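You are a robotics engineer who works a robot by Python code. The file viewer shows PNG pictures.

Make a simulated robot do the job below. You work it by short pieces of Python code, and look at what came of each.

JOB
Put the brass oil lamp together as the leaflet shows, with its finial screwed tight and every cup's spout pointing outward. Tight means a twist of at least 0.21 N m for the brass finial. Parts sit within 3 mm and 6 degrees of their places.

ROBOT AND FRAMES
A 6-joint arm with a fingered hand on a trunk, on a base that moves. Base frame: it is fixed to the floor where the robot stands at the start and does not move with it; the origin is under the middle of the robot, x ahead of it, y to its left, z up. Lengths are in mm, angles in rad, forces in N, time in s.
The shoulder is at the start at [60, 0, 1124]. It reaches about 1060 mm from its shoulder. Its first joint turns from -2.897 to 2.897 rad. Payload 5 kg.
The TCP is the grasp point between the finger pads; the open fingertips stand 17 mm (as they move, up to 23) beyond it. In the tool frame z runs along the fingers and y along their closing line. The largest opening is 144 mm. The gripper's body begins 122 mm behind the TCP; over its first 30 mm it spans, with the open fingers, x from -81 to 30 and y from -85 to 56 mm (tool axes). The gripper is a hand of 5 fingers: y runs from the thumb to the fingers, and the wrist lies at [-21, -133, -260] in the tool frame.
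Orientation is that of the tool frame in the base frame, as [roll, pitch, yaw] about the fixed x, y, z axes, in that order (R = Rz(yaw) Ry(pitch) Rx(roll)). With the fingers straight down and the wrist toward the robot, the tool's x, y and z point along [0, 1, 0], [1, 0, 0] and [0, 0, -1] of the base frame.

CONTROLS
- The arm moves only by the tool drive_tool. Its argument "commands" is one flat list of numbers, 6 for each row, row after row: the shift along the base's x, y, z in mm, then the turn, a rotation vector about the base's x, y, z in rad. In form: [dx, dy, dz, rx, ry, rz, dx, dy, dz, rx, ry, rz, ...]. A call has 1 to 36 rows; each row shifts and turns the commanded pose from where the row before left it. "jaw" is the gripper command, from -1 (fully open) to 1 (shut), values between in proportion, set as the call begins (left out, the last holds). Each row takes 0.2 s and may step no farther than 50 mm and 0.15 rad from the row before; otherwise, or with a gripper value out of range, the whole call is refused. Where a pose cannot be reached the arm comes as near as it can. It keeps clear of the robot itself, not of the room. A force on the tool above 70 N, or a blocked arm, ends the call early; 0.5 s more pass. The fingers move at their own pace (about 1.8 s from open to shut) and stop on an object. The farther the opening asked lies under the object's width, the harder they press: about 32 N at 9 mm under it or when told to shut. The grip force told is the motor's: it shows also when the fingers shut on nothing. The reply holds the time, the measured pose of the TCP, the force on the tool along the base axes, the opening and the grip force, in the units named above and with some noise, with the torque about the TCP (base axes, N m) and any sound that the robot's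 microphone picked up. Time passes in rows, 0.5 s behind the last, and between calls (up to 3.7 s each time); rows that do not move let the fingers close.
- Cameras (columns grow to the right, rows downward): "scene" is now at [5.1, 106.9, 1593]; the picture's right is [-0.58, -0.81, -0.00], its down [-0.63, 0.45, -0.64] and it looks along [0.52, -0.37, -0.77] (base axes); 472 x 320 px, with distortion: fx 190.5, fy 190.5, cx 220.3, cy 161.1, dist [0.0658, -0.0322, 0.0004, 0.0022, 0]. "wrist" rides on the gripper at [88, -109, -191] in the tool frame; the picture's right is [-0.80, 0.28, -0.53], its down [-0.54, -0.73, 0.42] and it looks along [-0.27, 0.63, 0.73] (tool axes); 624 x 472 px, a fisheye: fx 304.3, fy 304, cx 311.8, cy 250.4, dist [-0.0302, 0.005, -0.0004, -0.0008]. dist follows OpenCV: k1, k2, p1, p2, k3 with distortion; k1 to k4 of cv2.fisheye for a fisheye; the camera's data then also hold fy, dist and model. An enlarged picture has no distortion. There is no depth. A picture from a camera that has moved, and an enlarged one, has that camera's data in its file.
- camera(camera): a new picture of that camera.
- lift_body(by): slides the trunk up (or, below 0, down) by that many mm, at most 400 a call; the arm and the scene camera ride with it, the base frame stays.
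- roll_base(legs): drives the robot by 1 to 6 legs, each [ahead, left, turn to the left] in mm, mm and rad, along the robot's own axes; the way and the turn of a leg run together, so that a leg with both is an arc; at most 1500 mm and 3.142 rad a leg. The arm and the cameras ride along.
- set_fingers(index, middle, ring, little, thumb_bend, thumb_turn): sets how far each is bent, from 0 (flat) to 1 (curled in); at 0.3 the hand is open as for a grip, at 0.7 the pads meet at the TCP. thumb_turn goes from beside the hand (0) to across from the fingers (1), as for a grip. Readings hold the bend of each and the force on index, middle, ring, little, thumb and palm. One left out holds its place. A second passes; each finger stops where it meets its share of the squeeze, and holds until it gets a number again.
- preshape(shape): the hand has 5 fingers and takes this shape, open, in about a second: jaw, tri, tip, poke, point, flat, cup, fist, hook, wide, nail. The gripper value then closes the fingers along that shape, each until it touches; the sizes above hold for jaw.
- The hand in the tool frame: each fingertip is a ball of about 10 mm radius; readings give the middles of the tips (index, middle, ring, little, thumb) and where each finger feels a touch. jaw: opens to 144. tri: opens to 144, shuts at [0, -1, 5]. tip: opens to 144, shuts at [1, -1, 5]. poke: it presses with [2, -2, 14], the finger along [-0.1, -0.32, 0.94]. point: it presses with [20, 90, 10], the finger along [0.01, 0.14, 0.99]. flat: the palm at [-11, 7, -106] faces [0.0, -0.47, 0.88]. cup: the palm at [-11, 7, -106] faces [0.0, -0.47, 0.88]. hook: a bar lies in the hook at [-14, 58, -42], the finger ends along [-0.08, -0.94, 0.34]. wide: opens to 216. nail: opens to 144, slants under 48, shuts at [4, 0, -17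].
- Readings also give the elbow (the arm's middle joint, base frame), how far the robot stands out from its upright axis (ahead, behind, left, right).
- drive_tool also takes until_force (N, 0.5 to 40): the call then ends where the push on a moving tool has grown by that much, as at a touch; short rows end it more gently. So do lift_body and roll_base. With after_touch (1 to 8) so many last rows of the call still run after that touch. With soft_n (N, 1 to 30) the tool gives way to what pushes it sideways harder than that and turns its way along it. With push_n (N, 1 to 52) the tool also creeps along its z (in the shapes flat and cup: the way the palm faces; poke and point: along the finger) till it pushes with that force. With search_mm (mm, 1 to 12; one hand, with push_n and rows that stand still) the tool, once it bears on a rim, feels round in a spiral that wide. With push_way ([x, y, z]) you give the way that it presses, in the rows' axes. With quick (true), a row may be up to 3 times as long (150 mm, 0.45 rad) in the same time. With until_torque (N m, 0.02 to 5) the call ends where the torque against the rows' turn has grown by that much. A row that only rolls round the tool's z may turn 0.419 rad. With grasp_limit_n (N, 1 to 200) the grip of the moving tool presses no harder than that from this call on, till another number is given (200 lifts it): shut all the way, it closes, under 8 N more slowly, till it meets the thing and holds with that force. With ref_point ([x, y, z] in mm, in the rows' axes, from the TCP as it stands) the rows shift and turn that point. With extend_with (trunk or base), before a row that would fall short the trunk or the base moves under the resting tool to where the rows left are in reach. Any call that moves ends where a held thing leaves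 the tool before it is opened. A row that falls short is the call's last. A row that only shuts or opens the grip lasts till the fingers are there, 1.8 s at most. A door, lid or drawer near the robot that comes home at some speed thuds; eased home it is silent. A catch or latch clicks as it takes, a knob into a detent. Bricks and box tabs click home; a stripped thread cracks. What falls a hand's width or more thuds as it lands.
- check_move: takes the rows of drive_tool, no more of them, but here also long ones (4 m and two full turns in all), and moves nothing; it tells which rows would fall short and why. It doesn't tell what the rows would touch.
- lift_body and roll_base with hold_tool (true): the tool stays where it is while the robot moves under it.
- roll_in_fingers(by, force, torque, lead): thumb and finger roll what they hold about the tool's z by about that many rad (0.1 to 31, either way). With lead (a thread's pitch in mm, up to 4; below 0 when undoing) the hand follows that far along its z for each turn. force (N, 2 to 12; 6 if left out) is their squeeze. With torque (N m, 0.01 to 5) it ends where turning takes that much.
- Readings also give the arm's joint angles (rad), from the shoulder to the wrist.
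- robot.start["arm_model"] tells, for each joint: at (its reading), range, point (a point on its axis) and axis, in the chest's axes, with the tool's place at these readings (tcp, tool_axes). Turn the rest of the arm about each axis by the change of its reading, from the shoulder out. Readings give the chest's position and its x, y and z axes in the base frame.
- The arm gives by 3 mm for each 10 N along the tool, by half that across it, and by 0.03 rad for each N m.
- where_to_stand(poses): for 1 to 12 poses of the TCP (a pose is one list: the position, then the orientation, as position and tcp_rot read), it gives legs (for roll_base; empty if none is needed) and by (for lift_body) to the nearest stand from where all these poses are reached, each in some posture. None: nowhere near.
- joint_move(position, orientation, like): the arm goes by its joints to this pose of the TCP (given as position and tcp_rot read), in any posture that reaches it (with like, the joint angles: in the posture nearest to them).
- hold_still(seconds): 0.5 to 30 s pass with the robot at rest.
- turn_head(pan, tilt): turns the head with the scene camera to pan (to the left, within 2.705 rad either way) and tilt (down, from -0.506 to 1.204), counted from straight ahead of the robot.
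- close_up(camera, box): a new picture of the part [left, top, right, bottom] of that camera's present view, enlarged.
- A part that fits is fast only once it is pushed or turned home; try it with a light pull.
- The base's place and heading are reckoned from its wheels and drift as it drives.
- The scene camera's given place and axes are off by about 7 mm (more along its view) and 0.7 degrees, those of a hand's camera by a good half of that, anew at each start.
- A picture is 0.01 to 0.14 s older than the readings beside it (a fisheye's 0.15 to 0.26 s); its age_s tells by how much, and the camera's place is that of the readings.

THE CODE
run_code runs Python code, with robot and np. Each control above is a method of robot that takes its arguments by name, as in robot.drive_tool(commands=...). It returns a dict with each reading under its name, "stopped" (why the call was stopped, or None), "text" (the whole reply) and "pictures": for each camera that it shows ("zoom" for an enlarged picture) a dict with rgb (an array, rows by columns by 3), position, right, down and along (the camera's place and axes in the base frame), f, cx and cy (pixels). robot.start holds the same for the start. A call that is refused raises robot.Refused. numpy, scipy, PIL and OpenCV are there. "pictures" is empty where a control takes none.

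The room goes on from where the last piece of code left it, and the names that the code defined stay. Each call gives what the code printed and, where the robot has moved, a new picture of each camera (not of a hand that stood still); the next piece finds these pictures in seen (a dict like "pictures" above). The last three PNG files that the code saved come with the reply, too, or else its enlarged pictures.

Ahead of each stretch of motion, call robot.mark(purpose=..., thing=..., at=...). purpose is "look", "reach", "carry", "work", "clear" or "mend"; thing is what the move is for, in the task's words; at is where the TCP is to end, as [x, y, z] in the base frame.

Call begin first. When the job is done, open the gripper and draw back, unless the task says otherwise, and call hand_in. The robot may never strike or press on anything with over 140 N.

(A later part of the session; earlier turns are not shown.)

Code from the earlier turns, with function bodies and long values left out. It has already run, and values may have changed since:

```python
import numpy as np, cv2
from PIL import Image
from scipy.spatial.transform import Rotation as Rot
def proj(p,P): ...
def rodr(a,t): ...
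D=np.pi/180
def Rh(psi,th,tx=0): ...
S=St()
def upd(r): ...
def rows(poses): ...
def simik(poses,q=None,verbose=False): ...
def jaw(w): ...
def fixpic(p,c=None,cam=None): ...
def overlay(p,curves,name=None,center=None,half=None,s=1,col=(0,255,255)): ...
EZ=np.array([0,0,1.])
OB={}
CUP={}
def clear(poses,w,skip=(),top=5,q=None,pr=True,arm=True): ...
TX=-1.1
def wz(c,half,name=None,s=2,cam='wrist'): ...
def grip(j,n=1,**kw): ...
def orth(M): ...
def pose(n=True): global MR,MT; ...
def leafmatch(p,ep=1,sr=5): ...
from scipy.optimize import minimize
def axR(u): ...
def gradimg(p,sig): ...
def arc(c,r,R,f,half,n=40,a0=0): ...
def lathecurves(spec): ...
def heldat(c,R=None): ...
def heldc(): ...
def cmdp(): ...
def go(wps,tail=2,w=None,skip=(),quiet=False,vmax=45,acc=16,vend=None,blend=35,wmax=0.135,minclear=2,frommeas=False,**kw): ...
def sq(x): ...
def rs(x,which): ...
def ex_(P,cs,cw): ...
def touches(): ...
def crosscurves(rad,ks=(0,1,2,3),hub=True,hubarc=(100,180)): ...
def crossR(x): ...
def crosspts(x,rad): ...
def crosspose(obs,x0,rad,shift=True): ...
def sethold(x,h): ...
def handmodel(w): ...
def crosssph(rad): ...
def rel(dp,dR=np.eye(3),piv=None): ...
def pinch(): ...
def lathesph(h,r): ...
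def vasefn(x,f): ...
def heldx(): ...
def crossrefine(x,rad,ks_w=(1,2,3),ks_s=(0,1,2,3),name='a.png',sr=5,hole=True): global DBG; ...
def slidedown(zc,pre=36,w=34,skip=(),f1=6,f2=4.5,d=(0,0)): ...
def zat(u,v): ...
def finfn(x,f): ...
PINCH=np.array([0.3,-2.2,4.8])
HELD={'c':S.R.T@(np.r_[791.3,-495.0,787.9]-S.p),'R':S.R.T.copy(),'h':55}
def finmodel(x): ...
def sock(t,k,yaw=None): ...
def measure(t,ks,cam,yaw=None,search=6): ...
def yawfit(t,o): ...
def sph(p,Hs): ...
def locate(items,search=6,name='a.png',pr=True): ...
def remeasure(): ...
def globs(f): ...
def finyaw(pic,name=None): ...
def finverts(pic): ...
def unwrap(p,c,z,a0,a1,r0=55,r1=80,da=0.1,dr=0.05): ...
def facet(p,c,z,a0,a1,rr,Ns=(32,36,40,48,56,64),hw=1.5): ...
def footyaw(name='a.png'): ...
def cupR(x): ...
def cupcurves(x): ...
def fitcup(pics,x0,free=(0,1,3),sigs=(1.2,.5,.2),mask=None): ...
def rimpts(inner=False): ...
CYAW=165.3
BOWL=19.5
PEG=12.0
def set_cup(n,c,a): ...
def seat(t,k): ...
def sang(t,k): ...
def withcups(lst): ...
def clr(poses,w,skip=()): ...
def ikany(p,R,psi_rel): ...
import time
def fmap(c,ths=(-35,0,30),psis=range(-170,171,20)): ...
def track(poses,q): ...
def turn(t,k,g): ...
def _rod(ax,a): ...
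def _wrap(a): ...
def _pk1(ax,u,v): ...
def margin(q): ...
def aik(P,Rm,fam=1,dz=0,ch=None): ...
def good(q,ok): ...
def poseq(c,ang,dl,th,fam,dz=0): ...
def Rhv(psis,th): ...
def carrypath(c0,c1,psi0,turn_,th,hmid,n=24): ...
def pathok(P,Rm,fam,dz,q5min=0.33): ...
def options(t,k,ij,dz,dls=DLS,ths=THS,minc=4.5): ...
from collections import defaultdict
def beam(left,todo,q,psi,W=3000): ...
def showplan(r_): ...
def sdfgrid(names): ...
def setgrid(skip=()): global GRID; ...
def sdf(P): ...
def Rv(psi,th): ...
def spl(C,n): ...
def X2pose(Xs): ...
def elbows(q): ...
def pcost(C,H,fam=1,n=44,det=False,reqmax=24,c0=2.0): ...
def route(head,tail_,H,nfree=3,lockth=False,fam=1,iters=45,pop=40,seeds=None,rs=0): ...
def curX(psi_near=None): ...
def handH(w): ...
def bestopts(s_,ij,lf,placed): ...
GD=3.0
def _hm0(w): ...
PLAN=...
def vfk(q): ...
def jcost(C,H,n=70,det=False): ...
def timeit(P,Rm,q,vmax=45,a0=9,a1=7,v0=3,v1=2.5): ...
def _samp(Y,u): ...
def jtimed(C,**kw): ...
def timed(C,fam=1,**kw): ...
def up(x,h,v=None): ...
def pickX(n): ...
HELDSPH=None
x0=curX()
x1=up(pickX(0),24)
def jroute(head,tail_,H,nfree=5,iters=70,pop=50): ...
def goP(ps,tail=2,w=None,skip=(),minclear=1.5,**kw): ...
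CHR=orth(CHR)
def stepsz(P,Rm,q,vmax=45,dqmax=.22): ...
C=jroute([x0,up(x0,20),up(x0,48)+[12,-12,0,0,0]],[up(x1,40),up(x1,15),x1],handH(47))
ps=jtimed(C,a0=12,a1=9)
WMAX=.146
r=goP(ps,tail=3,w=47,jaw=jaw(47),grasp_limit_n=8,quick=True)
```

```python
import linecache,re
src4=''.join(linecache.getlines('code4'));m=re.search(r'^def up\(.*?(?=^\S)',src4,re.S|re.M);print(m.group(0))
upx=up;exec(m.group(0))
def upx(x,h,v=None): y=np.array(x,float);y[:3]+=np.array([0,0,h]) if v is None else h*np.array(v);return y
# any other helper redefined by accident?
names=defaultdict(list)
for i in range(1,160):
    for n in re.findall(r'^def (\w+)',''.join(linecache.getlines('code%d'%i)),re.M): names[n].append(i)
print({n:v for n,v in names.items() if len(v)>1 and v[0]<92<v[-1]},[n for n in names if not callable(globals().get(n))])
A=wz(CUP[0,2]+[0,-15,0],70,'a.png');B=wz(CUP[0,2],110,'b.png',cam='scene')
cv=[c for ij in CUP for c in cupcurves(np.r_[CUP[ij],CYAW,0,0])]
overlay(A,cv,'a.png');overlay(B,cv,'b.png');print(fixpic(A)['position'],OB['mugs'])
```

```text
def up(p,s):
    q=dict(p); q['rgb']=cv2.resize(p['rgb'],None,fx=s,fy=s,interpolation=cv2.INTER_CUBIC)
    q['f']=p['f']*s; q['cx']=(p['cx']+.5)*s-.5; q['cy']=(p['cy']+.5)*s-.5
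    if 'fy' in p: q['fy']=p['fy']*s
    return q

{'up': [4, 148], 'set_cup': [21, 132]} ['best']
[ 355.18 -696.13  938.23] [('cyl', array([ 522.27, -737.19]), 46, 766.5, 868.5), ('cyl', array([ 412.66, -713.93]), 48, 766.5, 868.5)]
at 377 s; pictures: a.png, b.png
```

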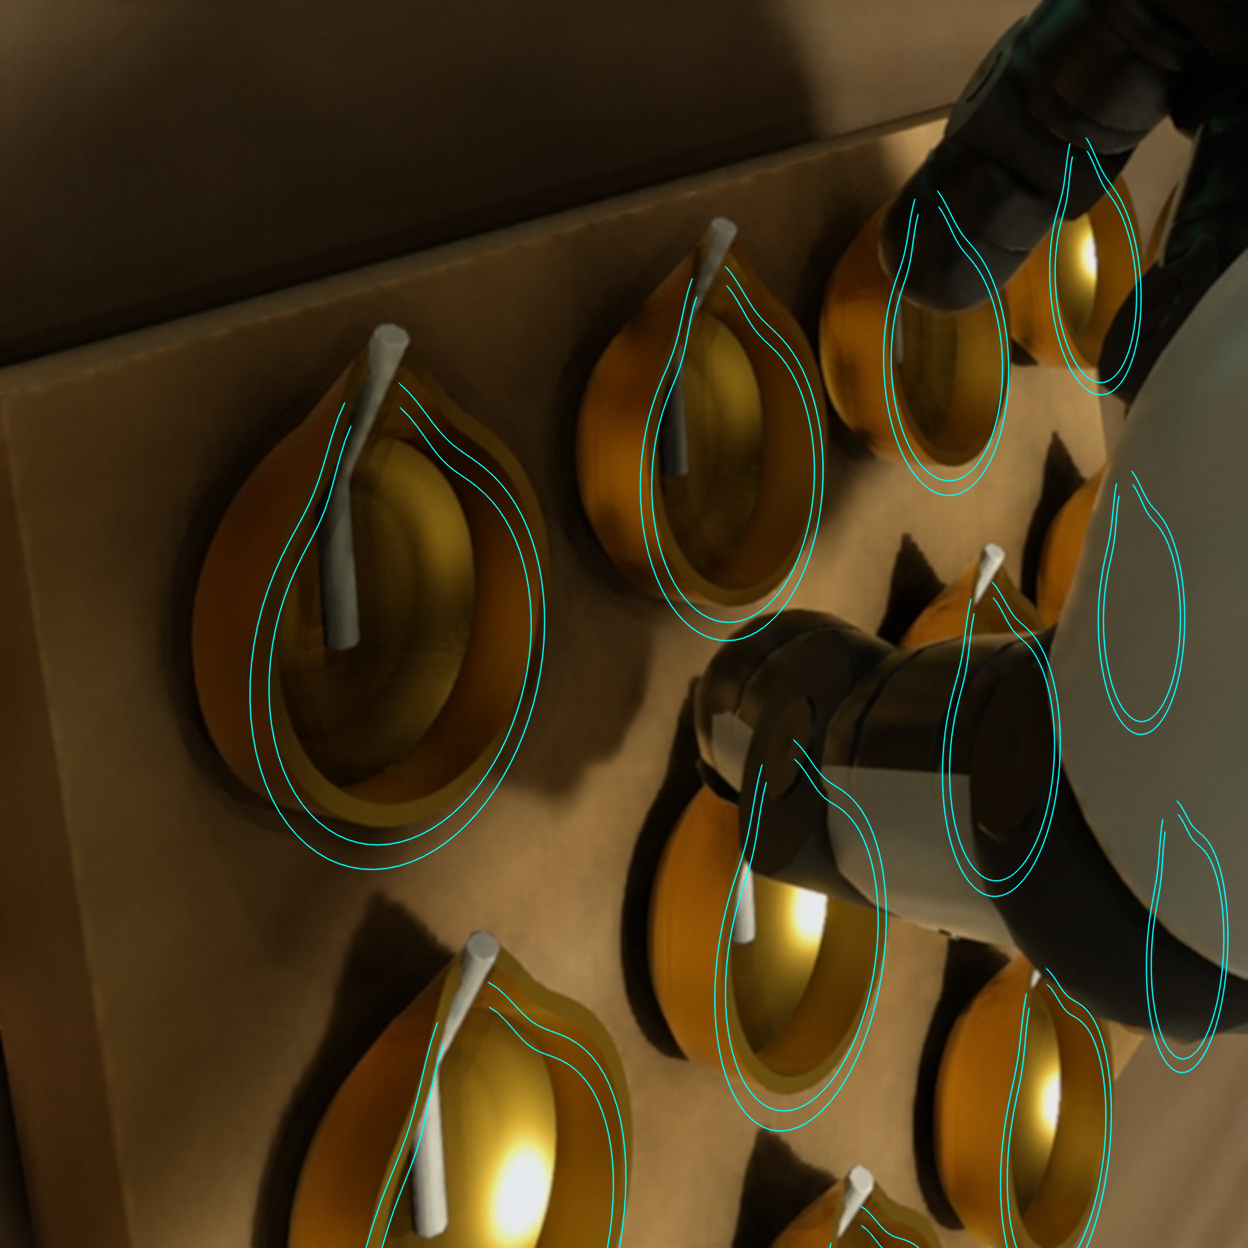

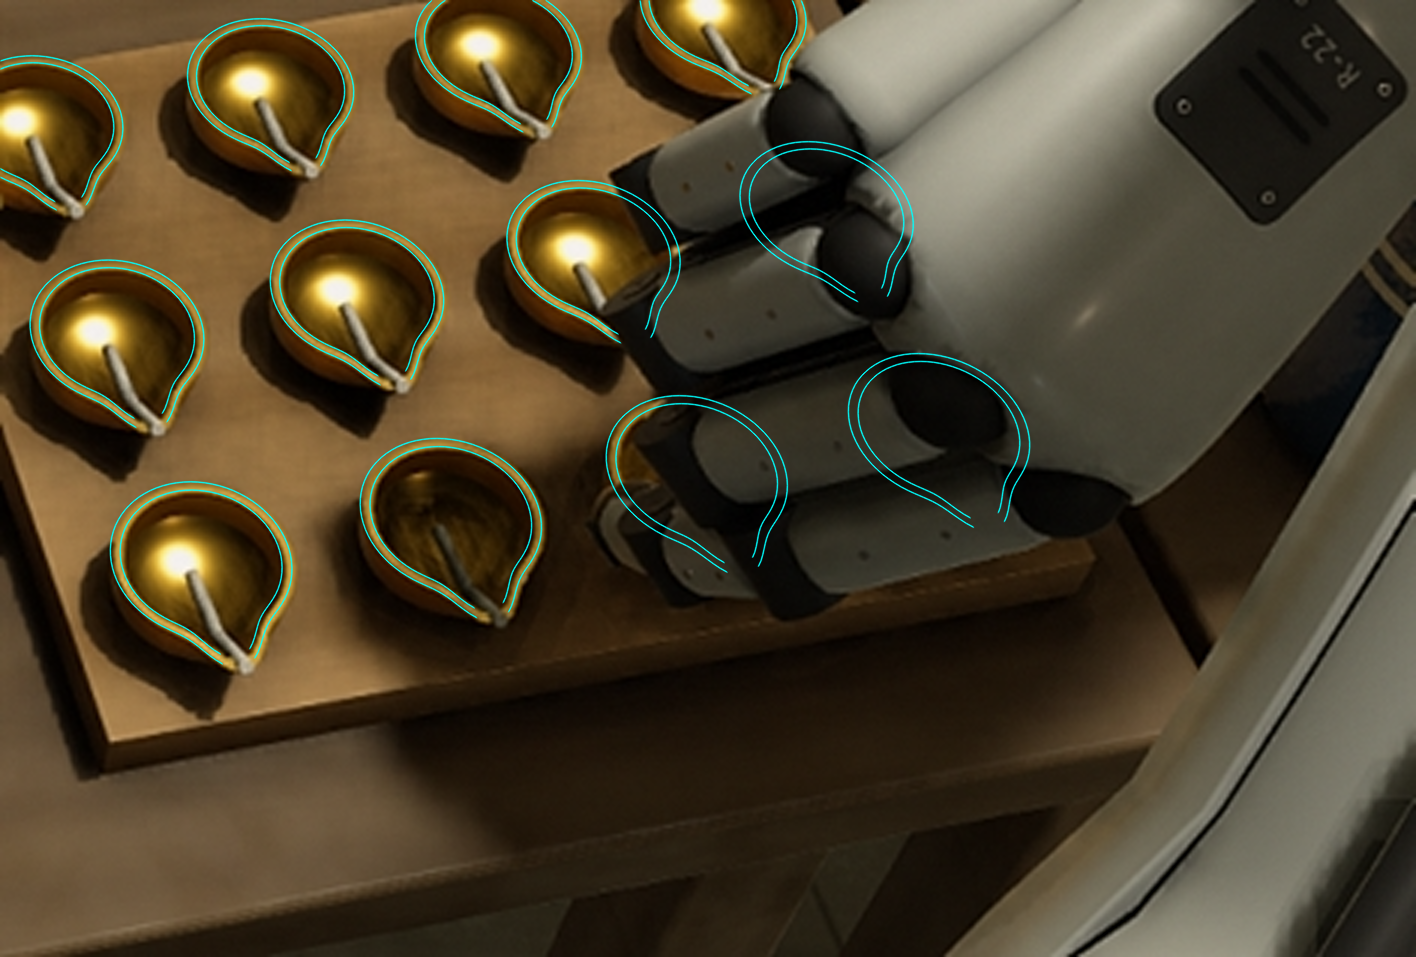

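```python
def handsph(w=None):
    H=np.vstack(list(_hm0(S.last['width'] if w is None else w).values()));return np.c_[S.p+H[:,:3]@S.R.T,H[:,3]]
def visible(P,o,pad=2.5,skipd=14,Hs=None):
    Hs=handsph() if Hs is None else Hs;Hs=Hs[np.linalg.norm(Hs[:,:3]-o,axis=1)>Hs[:,3]+30]
    d=P-o;L_=np.linalg.norm(d,axis=1);u=d/L_[:,None];t=(Hs[:,:3]-o)@u.T
    perp=np.sqrt(np.maximum(((Hs[:,:3]-o)**2).sum(1)[:,None]-t**2,0))
    v=~((perp<Hs[:,3:]+pad)&(t<L_+Hs[:,3:]*.3)&(t>0)).any(0)
    ts=np.arange(skipd,260,4.);Q=P[:,None]-u[:,None]*ts[None,:,None]
    return v&~((sdf(Q)<1.0)&(ts[None]<L_[:,None]-40)).any(1)
def inpic(f,P,m=6):
    uv=proj(f,P);h,w_=f['rgb'].shape[:2];return (uv[:,0]>m)&(uv[:,0]<w_-m)&(uv[:,1]>m)&(uv[:,1]<h-m)
def edgefit(items,x0,steps,sigs=(1.6,.8,.4,.2),prior=None,starts=None):
    """items: (pic, fn(x)->(points,tangents)); maximises the edge strength across the curves"""
    x=np.array(x0,float);steps=np.array(steps,float);fs=[fixpic(p) for p,_ in items]
    for k,sg in enumerate(sigs):
        G=[]
        for f,(_,fn) in zip(fs,items):
            c=fn(x)[0].mean(0);kk=max(1.2,sg*f['f']/((c-f['position'])@f['along']));G.append((*gradimg(f,kk),kk))
        def cost(y):
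            xx=x+y*steps;s=0
            for f,(gx,gy,kk),(_,fn) in zip(fs,G,items):
                P,T_=fn(xx);uv=proj(f,np.vstack([P,P+T_*.3]));t=uv[len(P):]-uv[:len(P)];uv=uv[:len(P)];t/=np.linalg.norm(t,axis=1)[:,None]+1e-9
                mx=uv[:,:1].astype(np.float32);my=uv[:,1:].astype(np.float32)
                a=cv2.remap(gx,mx,my,cv2.INTER_LINEAR)[:,0];b=cv2.remap(gy,mx,my,cv2.INTER_LINEAR)[:,0]
                s+=np.sqrt(kk*np.linalg.norm(a*t[:,1:]-b*t[:,:1],axis=1)+1e-4).sum()
            return -s+(prior(xx) if prior else 0)
        n=len(x);y0=np.zeros(n)
        if k==0 and starts is not None: y0=min([(np.array(s_)-x)/steps for s_ in starts],key=cost)
        so=minimize(cost,y0,method='Nelder-Mead',options=dict(initial_simplex=y0+np.vstack([np.zeros(n),np.eye(n)*0.6**k]),xatol=.01,fatol=.01,maxfev=700))
        x=x+so.x*steps
    return x,-so.fun
def tang(c):
    t=np.gradient(c,axis=0);return t/np.linalg.norm(t,axis=1)[:,None]
def cuppts(x):
    cv=cupcurves(x);return np.vstack(cv),np.vstack([tang(c) for c in cv])
def dots(p,P,name=None,center=None,half=None,s=700):
    f=fixpic(p);im=f['rgb'];off=np.zeros(2);k=1
    if center is not None:
        c=proj(f,center)[0];h=half*f['f']/((np.array(center)-f['position'])@f['along']);k=s/(2*h);off=c-h
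        im=cv2.warpAffine(im,np.array([[k,0,-k*off[0]],[0,k,-k*off[1]]]),(s,s),flags=cv2.INTER_CUBIC)
    im=np.ascontiguousarray(np.clip(255*(im/255.)**.75,0,255).astype(np.uint8))
    for u in (proj(f,P)-off)*k: cv2.circle(im,tuple(np.int32(u*16)),22,(0,255,255),-1,cv2.LINE_AA,4)
    if name: Image.fromarray(im).save(name)
    return im
def trayloc(ij,name='a.png'):
    """offset (seen - model) of the cups in the wrist picture"""
    p=wz(CUP[ij],72);f=fixpic(p);Ps=[];Ts=[]
    for n in CUP:
        if 'cup%d%d'%n in OB and np.linalg.norm(CUP[n]-CUP[ij])<100:
            P,T_=cuppts(np.r_[CUP[n],CYAW,0,0]);m=visible(P,f['position'],pad=4)&inpic(f,P,40);Ps.append(P[m]);Ts.append(T_[m])
    Ps=np.vstack(Ps);Ts=np.vstack(Ts);g=np.arange(-6,6.1,1.5)
    e,s=edgefit([(p,lambda x:(Ps+x,Ts))],np.zeros(3),[1,1,1],sigs=(.9,.45,.2),starts=[(a,b,0) for a in g for b in g],prior=lambda x:.3*x[2]**2)
    P,T_=cuppts(np.r_[CUP[ij]+e,CYAW,0,0]);m=visible(P,f['position'],pad=2)&inpic(f,P)
    def fn(y):
        P,T_=cuppts(np.r_[CUP[ij]+e+[y[0],y[1],0],y[2],0,0]);return P[m],T_[m]
    y,_=edgefit([(p,fn)],[0,0,CYAW],[.4,.4,1.5],sigs=(.35,.2))
    tp=S.p+np.array(S.last['fingertips'])[[0,4]]@S.R.T
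    extra=np.vstack(sph(p,[[*S.last['fingertips'][0],10],[*S.last['fingertips'][4],10]]))
    dots(p,np.vstack([Ps+e,extra]),name);print('offset',e,'n',len(Ps),'score %.2f'%(s/len(Ps)),'own',y)
    return CUP[ij]+e+[y[0],y[1],0],y[2]
cc,cy=trayloc((0,2))
B=wz(pinch(),50,cam='scene');hm=handmodel(45.6);overlay(B,sph(B,np.vstack([[[*S.last['fingertips'][0],10]],hm['index'][::3],hm['curled'][::3]])),'b.png');
```

```text
offset [-3.26  2.27  0.59] n 499 score 1.22 own [ -0.15   0.07 165.39]
at 377 s; pictures: a.png, b.png
```

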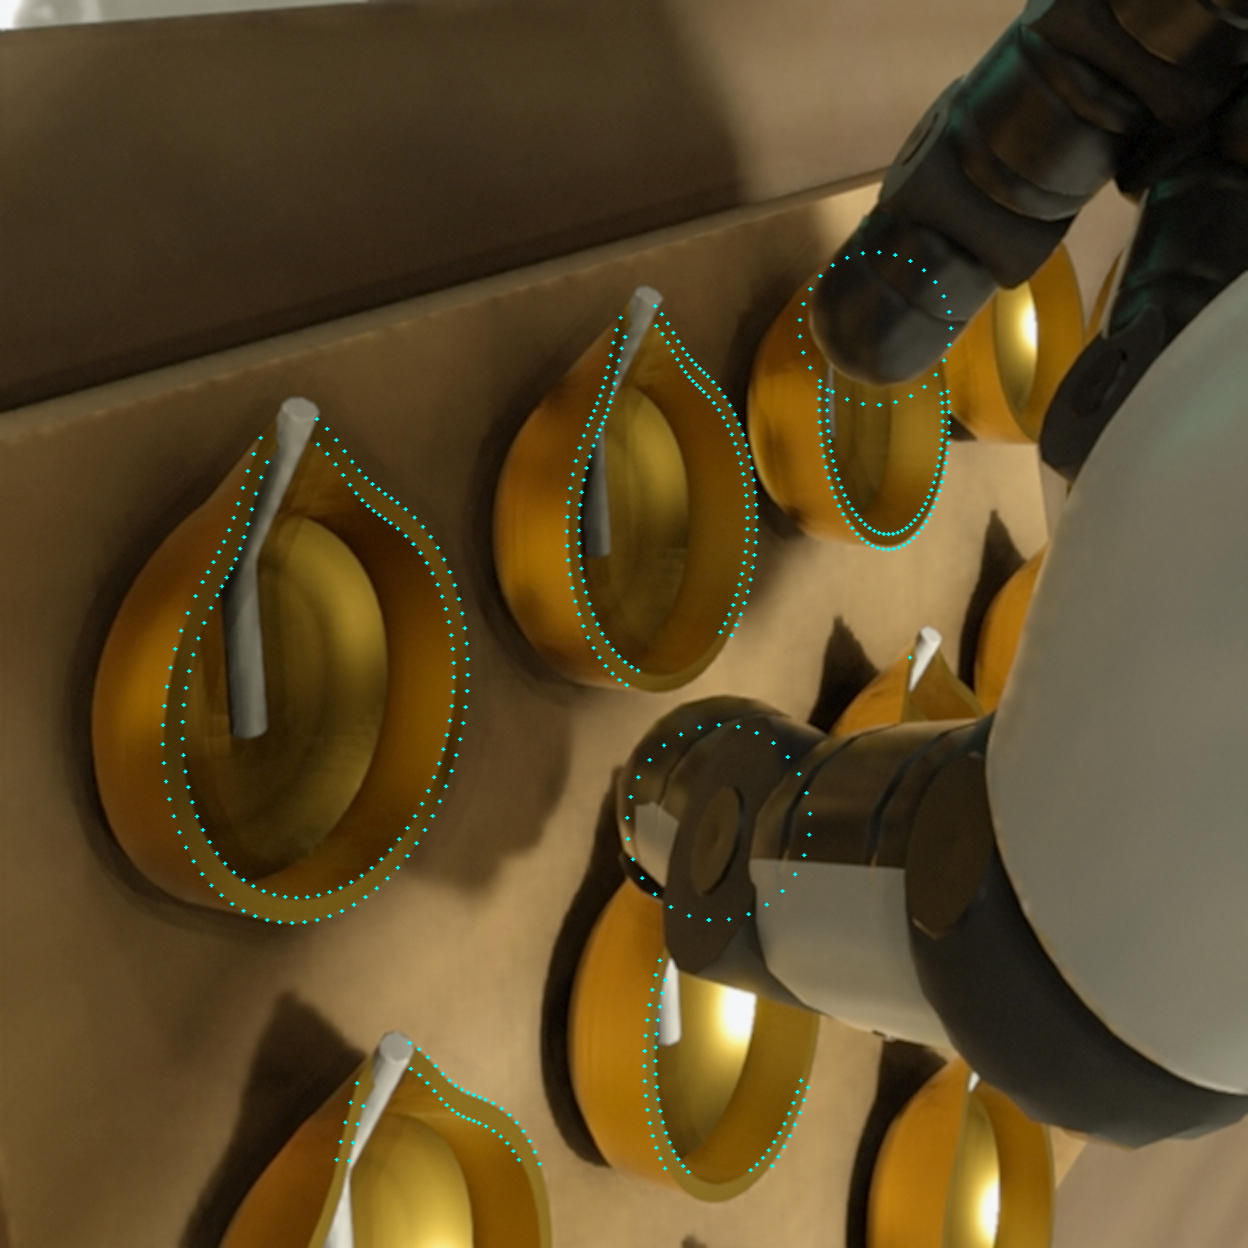

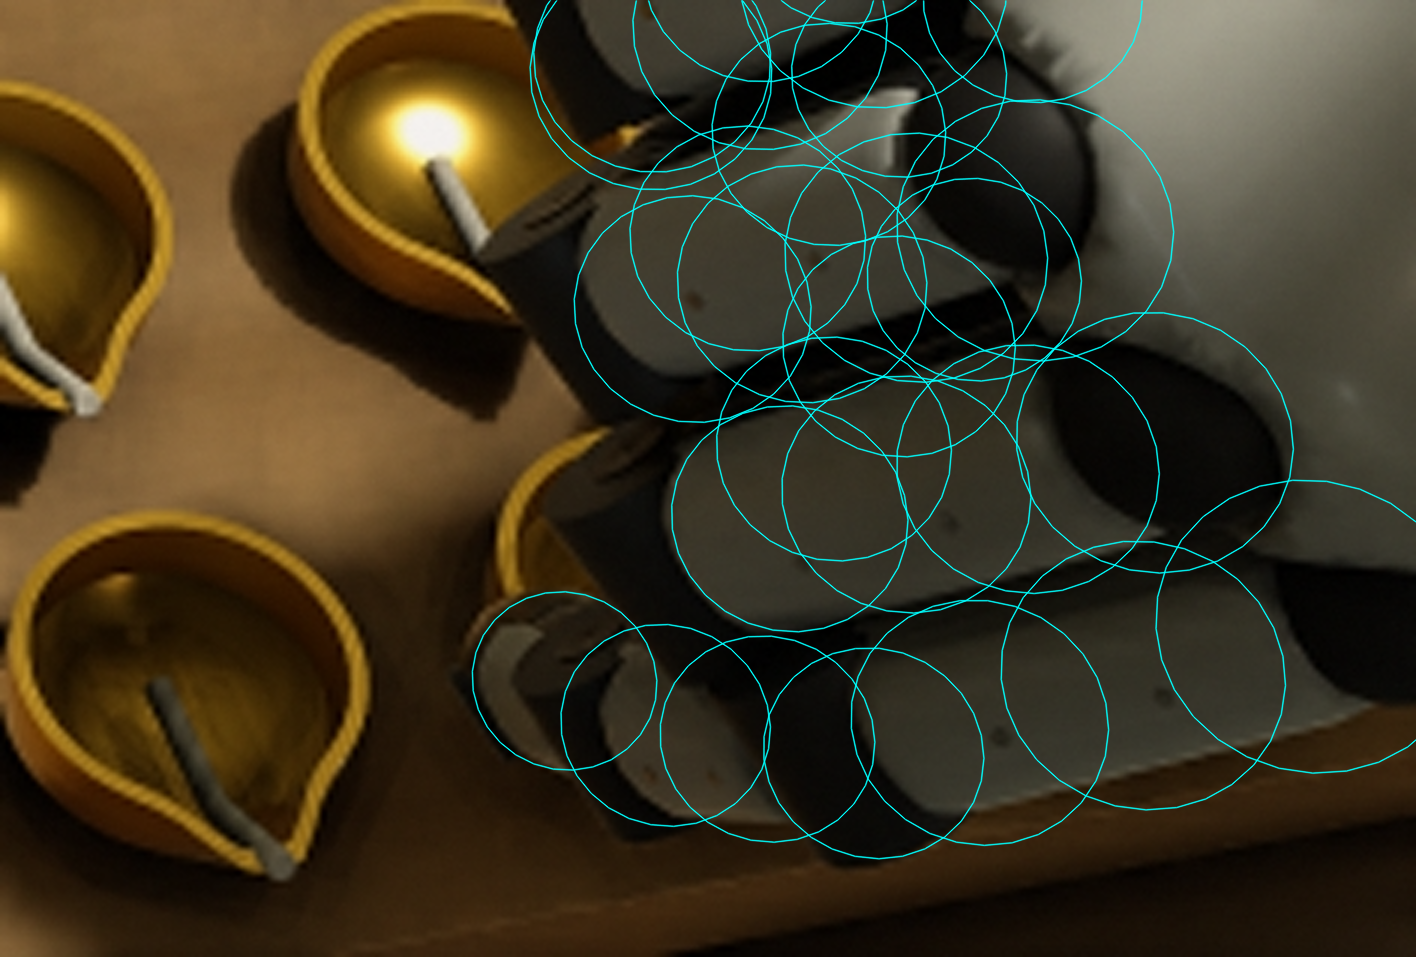

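```python
PINCH[:]=[0.5,0.7,4.9]
_hm1=_hm0
def _hm0(w):
    h_=_hm1(w)
    return {k:v+[0,1,0,0] for k,v in h_.items()}
def relrows(dp,dRv,fr_xy,fr_z,piv=None):
    """rows that shift the pinch by dp and turn about it; fractions per row"""
    piv=PINCH if piv is None else piv;c=cmdp()+S.Rc@piv;out=[(cmdp(),S.Rc)]
    for a,b in zip(fr_xy,fr_z):
        R=Rot.from_rotvec(dRv*a).as_matrix()@S.Rc;out.append((c+np.r_[dp[:2]*a,dp[2]*b]-R@piv,R))
    return out
def descend(n,cc,cy,**kw):
    s_,ij,dl,th,tn=PLAN[n];dp=cc-[0,0,GD]-pinch();dRv=Rot.from_matrix(Rh(cy+dl,th,TX)@S.R.T).as_rotvec();print('dp',dp,'dR',dRv/D)
    ps=relrows(dp,dRv,[.45,.9,1,1,1,1],[.08,.25,.47,.69,.88,1])
    return goP(ps,tail=2,until_force=4,**kw)
r=descend(0,cc,cy)
cc,cy=trayloc((0,2));print('cup - pinch (tool axes)',S.R.T@(cc-[0,0,GD]-pinch()),cc-[0,0,GD]-pinch(),r['fingertips'][0],r['fingertips'][4],r['finger forces'])
```

```text
dp [ -2.08  -0.64 -22.6 ] dR [-0.1  -0.33  0.13]
t 378.6 rows 8 smin 0.35 err [0.3  0.16 1.13] [-0.04  0.06  0.38] F [0.65, -0.05, -0.4] w 45.6 ff 0.0 0.1 q [ 0.82  0.86  0.    1.61 -0.08  1.7   2.24] stop: None []
offset [-3.37  0.63  0.84] n 423 score 1.23 own [ -0.3   -0.07 164.89]
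cup - pinch (tool axes) [ 1.61 -1.31  0.44] [-0.44 -1.69 -1.2 ] [0.5, 32.4, 6.1] [0.1, -35.4, 3.8] [0.0, 0.0, 0.1, 0.1, 0.1, 0.0]
at 379 s; pictures: scene, wrist, a.png
```

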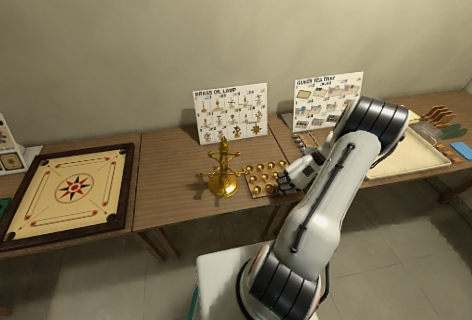

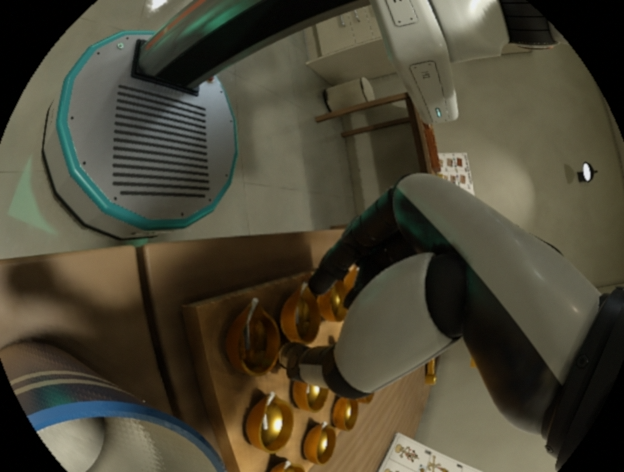

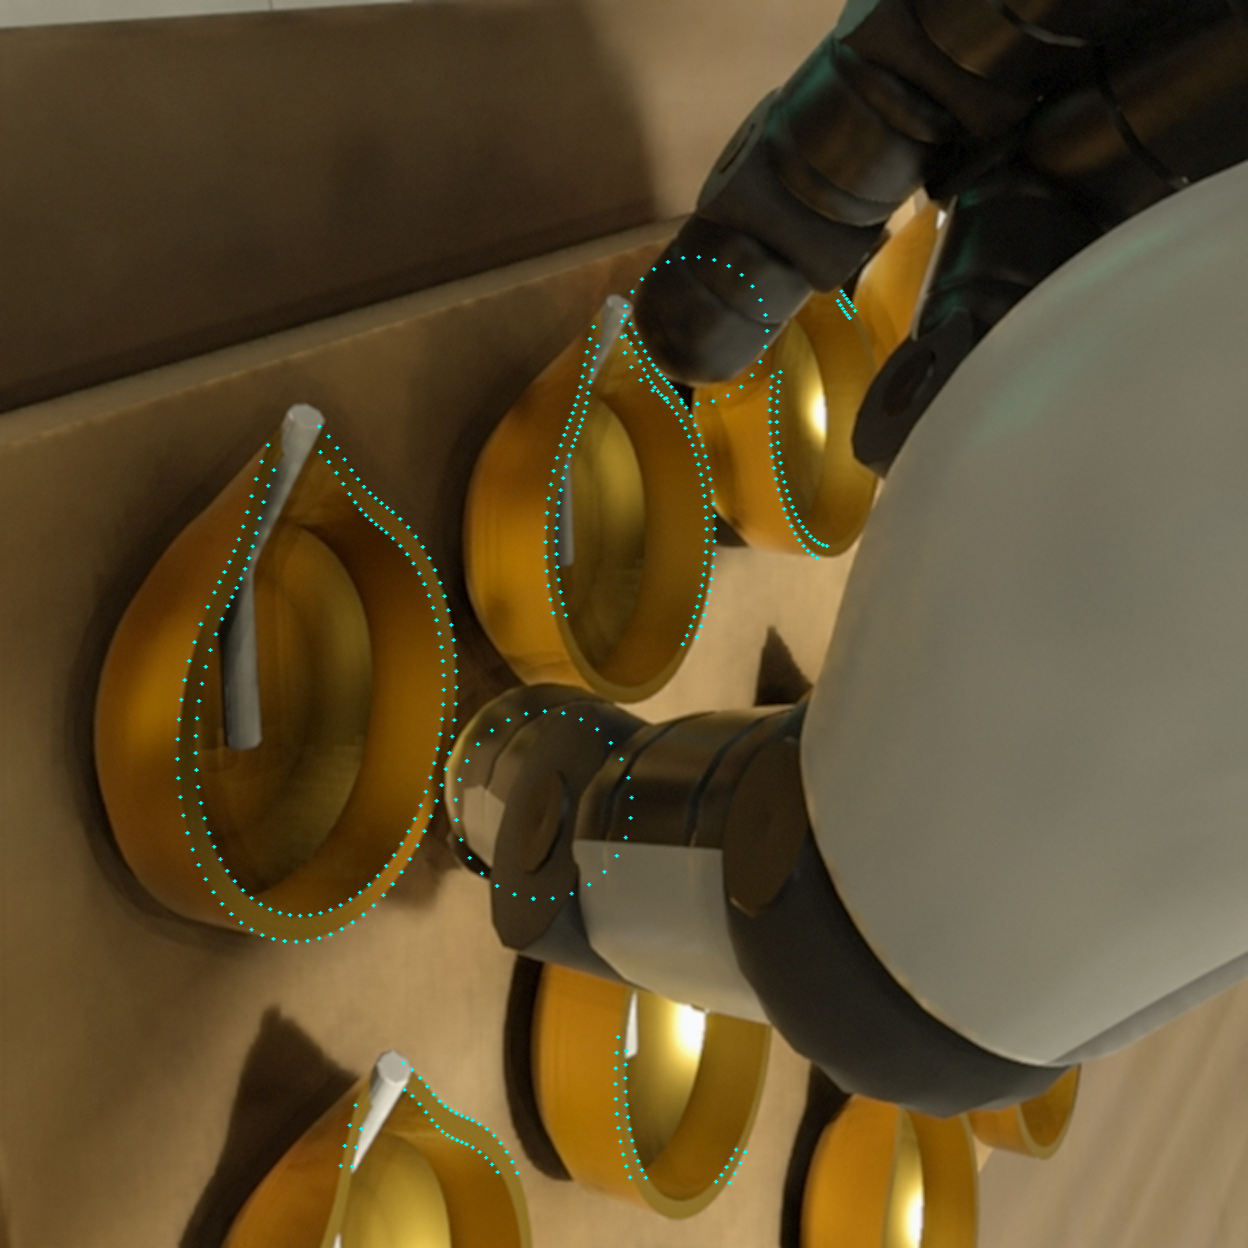

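```python
def nudge(dp):
    r=robot.drive_tool(commands=[*map(float,dp),0,0,0]);upd(r);S.sum=S.sum+np.array(dp,float);return r
nudge([-0.4,-1.2,-1.3])
r=grip(1,3,grasp_limit_n=8);print(r.get('touch'),r.get('mean force'),r['ft_torque']);pose();S.offs.append(S.p-S.sum)
cc,cy=trayloc((0,2));print('cup - pinch',cc-[0,0,GD]-pinch())
```

```text
{'position': [458.1, -522.8, 794.9], 'tcp_rot': [3.125, 0.525, -2.673], 'wrist_force': [0.0, -0.1, 0.4], 'ft_torque': [-0.01, 0.0, 0.01], 'width': 35.5, 'grip_force': 8.0, 'stopped': None}
  tips [0.1, 26.2, 6.4] [0.1, -30.1, 3.9] ff [7.4, 0.0, 0.0, 0.0, 7.2, 0.0]
[[0.4, 18.6, 5.5], None, None, None, [-0.7, -20.9, 3.7]] [0.06, -0.16, 0.05] [-0.01, 0.0, 0.01]
offset [-1.61  1.2   0.59] n 402 score 1.23 own [ -0.85   1.69 166.7 ]
cup - pinch [0.09 1.38 0.58]
at 381 s; pictures: scene, wrist, a.png
```

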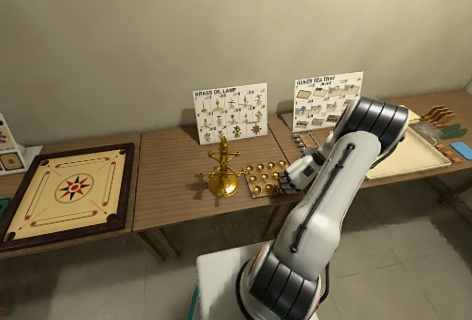

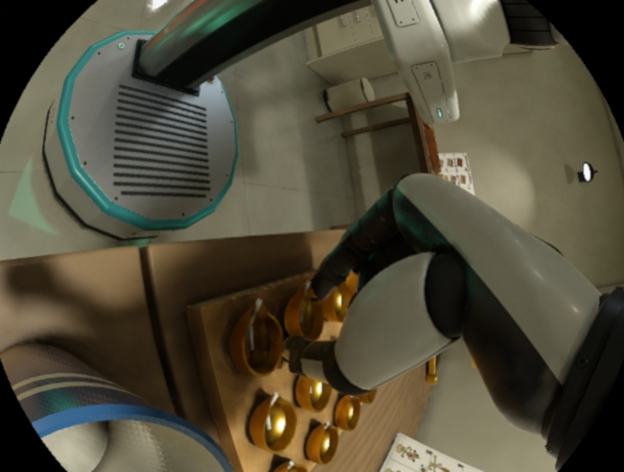

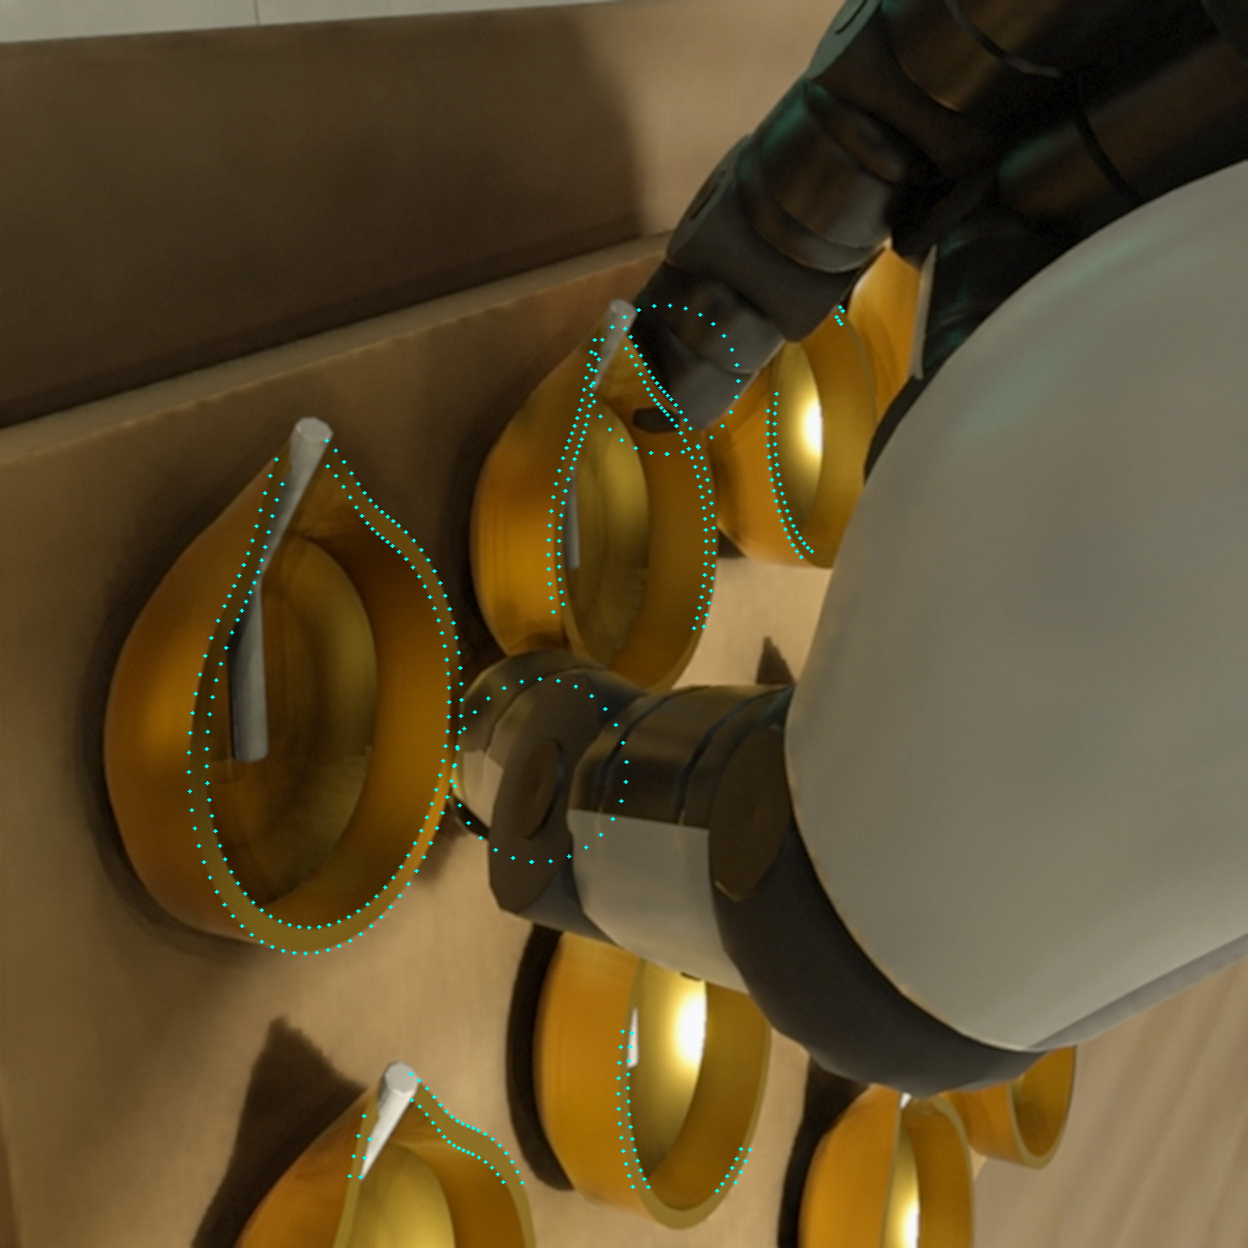

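```python
def cupinhand(x0,p=None,name='a.png',pz=.7,pt=3.,peg=False,show=True):
    p=wz(x0[:3]-[0,0,8],42) if p is None else p;f=fixpic(p);o=f['position']
    def pts(x):
        P,T_=cuppts(x)
        if peg:
            Rc=cupR(x);ax=Rc[:,2];e1=np.cross(ax,x[:3]-o);e1/=np.linalg.norm(e1);e2=np.cross(e1,ax);e2*=np.sign(e2@(o-x[:3]))
            hs=np.linspace(BOWL+PEG-7,BOWL+PEG-1.5,12)[:,None];pp=[x[:3]-ax*hs+s*PEGR*e1 for s in(1,-1)]
            P=np.vstack([P]+pp);T_=np.vstack([T_,np.tile(ax,(24,1))])
        return P,T_
    P,_=pts(x0);m=visible(P,o,pad=2.5)&inpic(f,P)
    pr=lambda x: .5*(((x[2]-x0[2])/pz)**2+((x[4]-x0[4])/pt)**2+((x[5]-x0[5])/pt)**2)*.6
    g=(-2,0,2)
    x,s=edgefit([(p,lambda x:(lambda a:(a[0][m],a[1][m]))(pts(x)))],x0,[.7,.7,.4,2,1.5,1.5],sigs=(.7,.35,.18),prior=pr,starts=[x0+[a,b,0,c,0,0] for a in g for b in g for c in (-3,0,3)])
    if show: dots(p,pts(x)[0][m],name)
    print('cup',x,'score %.2f'%(s/m.sum()),'n',m.sum());return x
PEGR=3.7
xc=cupinhand(np.r_[cc,cy,0,0])
def holdcup(x):
    global HELDSPH
    HELD['c']=S.R.T@(x[:3]-S.p);HELD['R']=S.R.T@cupR(x)
    L_=[[15*np.cos(a),15*np.sin(a),-5.5,6] for a in np.linspace(0,2*np.pi,14,endpoint=False)]+[[22,0,-3,4.5],[27,0,0,3.5],[0,0,-12,9]]+[[8*np.cos(a),8*np.sin(a),-12,6] for a in np.linspace(0,2*np.pi,6,endpoint=False)]+[[0,0,-z,3.8] for z in (22,25,28)]
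    L_=np.array(L_,float);HELDSPH=np.c_[HELD['c']+L_[:,:3]@HELD['R'].T,L_[:,3]]
def heldcup():
    Rc=S.R@HELD['R'];yaw=np.degrees(np.arctan2(Rc[1,0],Rc[0,0]));rv=Rot.from_matrix(Rc@rodr(EZ,-yaw*D)).as_rotvec()/D
    return np.r_[S.p+S.R@HELD['c'],yaw,rv[:2]]
holdcup(xc);print(HELD['c'])
HOV=10.
def placeX(n):
    (t,k),ij,dl,th,tn=PLAN[n];psi=CYAW+dl+tn;psi=psi+(sang(t,k)+dl-psi+180)%360-180
    return np.r_[seat(t,k)-[0,0,GD],psi,th]
def plancarry(n,**kw):
    (t,k),ij,dl,th,tn=PLAN[n];OB.pop('cup%d%d'%ij,None);setgrid()
    x0=curX(CYAW+dl);x1=upx(placeX(n),PEG+HOV);x1[4]=x0[4]
    C=route([x0,upx(x0,16),upx(x0,42)],[upx(x1,22),upx(x1,8),x1],handH(38),lockth=True,**kw)
    ps=timed(C,a0=8,a1=7,v0=2);print(len(ps));clear(ps[3:],38,top=4,skip=('tray',));return C,ps
t0_=time.time();C,ps=plancarry(0,nfree=4);print(time.time()-t0_)
for p,R in ps[::3]: print((p+R@PINCH).round(),round(np.degrees(np.arctan2(R[1,1],R[0,1]))),clear([(p,R)],38,pr=False)[0])
```

```text
cup [ 462.83 -519.8   794.82  168.77    0.18    2.03] score 1.24 n 126
[-2.84  1.34  2.45]
{'L': np.float64(29.0), 'pen': np.float64(21.49), 'viol': 9.6, 'dmid': 27.2, 'marg': 0.71, 'q5': (1.58, 2.15), 'q3': (np.float64(1.2), np.float64(1.6)), 'zmax': 910}
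28
clear [(8.0, 's_M', 'thumb', 24), (10.5, 's_L', 'held', 24), (11.4, 's_S', 'curled', 23), (19.2, 'cup12', 'ttip', 0)]
17.88945508003235
[ 461. -522.  791.] 117 (-9.7, 'tray', 'held', 0)
[ 463. -520.  819.] 122 (16.2, 'tray', 'held', 0)
[ 474. -515.  836.] 142 (26.2, 'cup12', 'ttip', 0)
[ 489. -507.  845.] 167 (31.1, 'cup12', 'held', 0)
[ 508. -498.  853.] -168 (35.2, 'cup11', 'held', 0)
[ 544. -481.  862.] -143 (39.7, 'cup11', 'held', 0)
[ 620. -444.  874.] -118 (35.4, 's_M', 'thumb', 0)
[ 695. -401.  886.] -93 (37.8, 's_L', 'ttip', 0)
[ 711. -343.  907.] -75 (24.6, 's_L', 'held', 0)
[ 706. -323.  896.] -71 (8.0, 's_M', 'thumb', 0)
at 381 s; pictures: a.png
```

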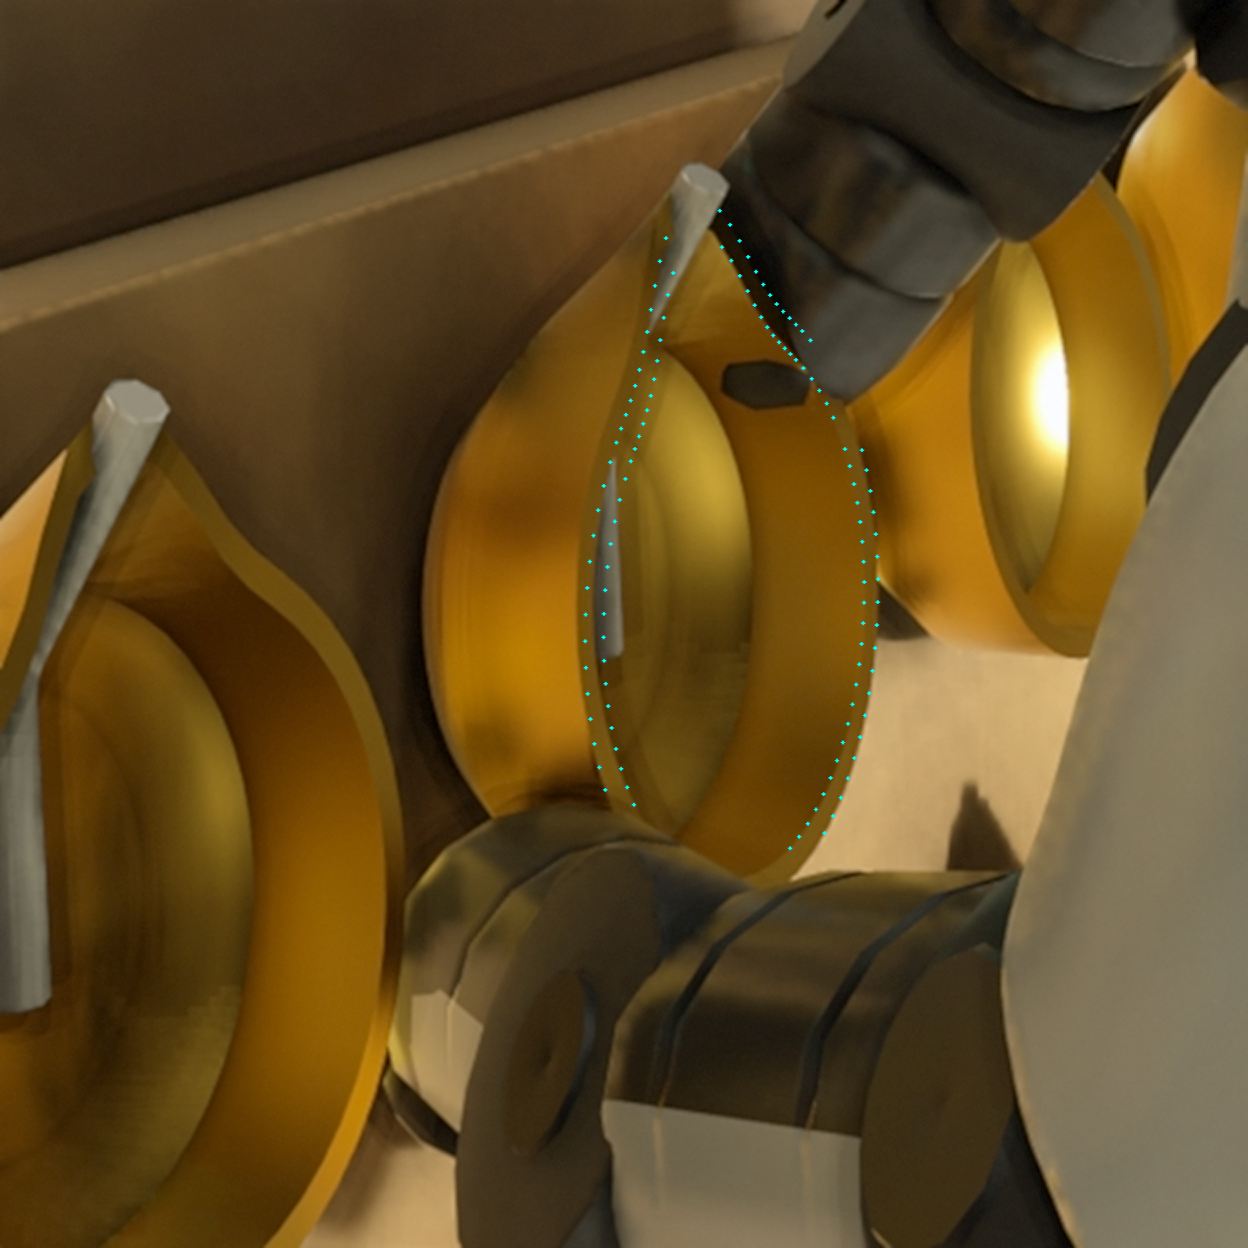

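```python
holdcup(np.r_[cc,cy,0,0])
robot.mark(purpose='carry',thing='cup for the low tier',at=list(X2pose(placeX(0)[None])[0][0]))
r=goP(ps,tail=3);print(r.get('touch'),r['fingertips'][0],r['fingertips'][4])
s_=sock('L',0)
A=wz(s_+[0,0,25],48,'a.png');B=wz(s_+[0,0,25],60,'b.png',cam='scene')
```

```text
t 387.7 rows 30 smin 0.26 err [ 0.43  1.64 -0.98] [ 0.2   0.1  -0.22] F [0.02, 0.0, -1.02] w 35.3 ff 7.2 7.3 q [-0.3   0.77  0.    1.45 -1.27  1.58  1.01] stop: None []
[[0.3, 19.3, 4.2], None, None, None, [-0.4, -21.0, 3.6]] [0.1, 26.2, 6.4] [0.1, -30.1, 3.9]
at 388 s; pictures: scene, wrist, a.png, b.png
```

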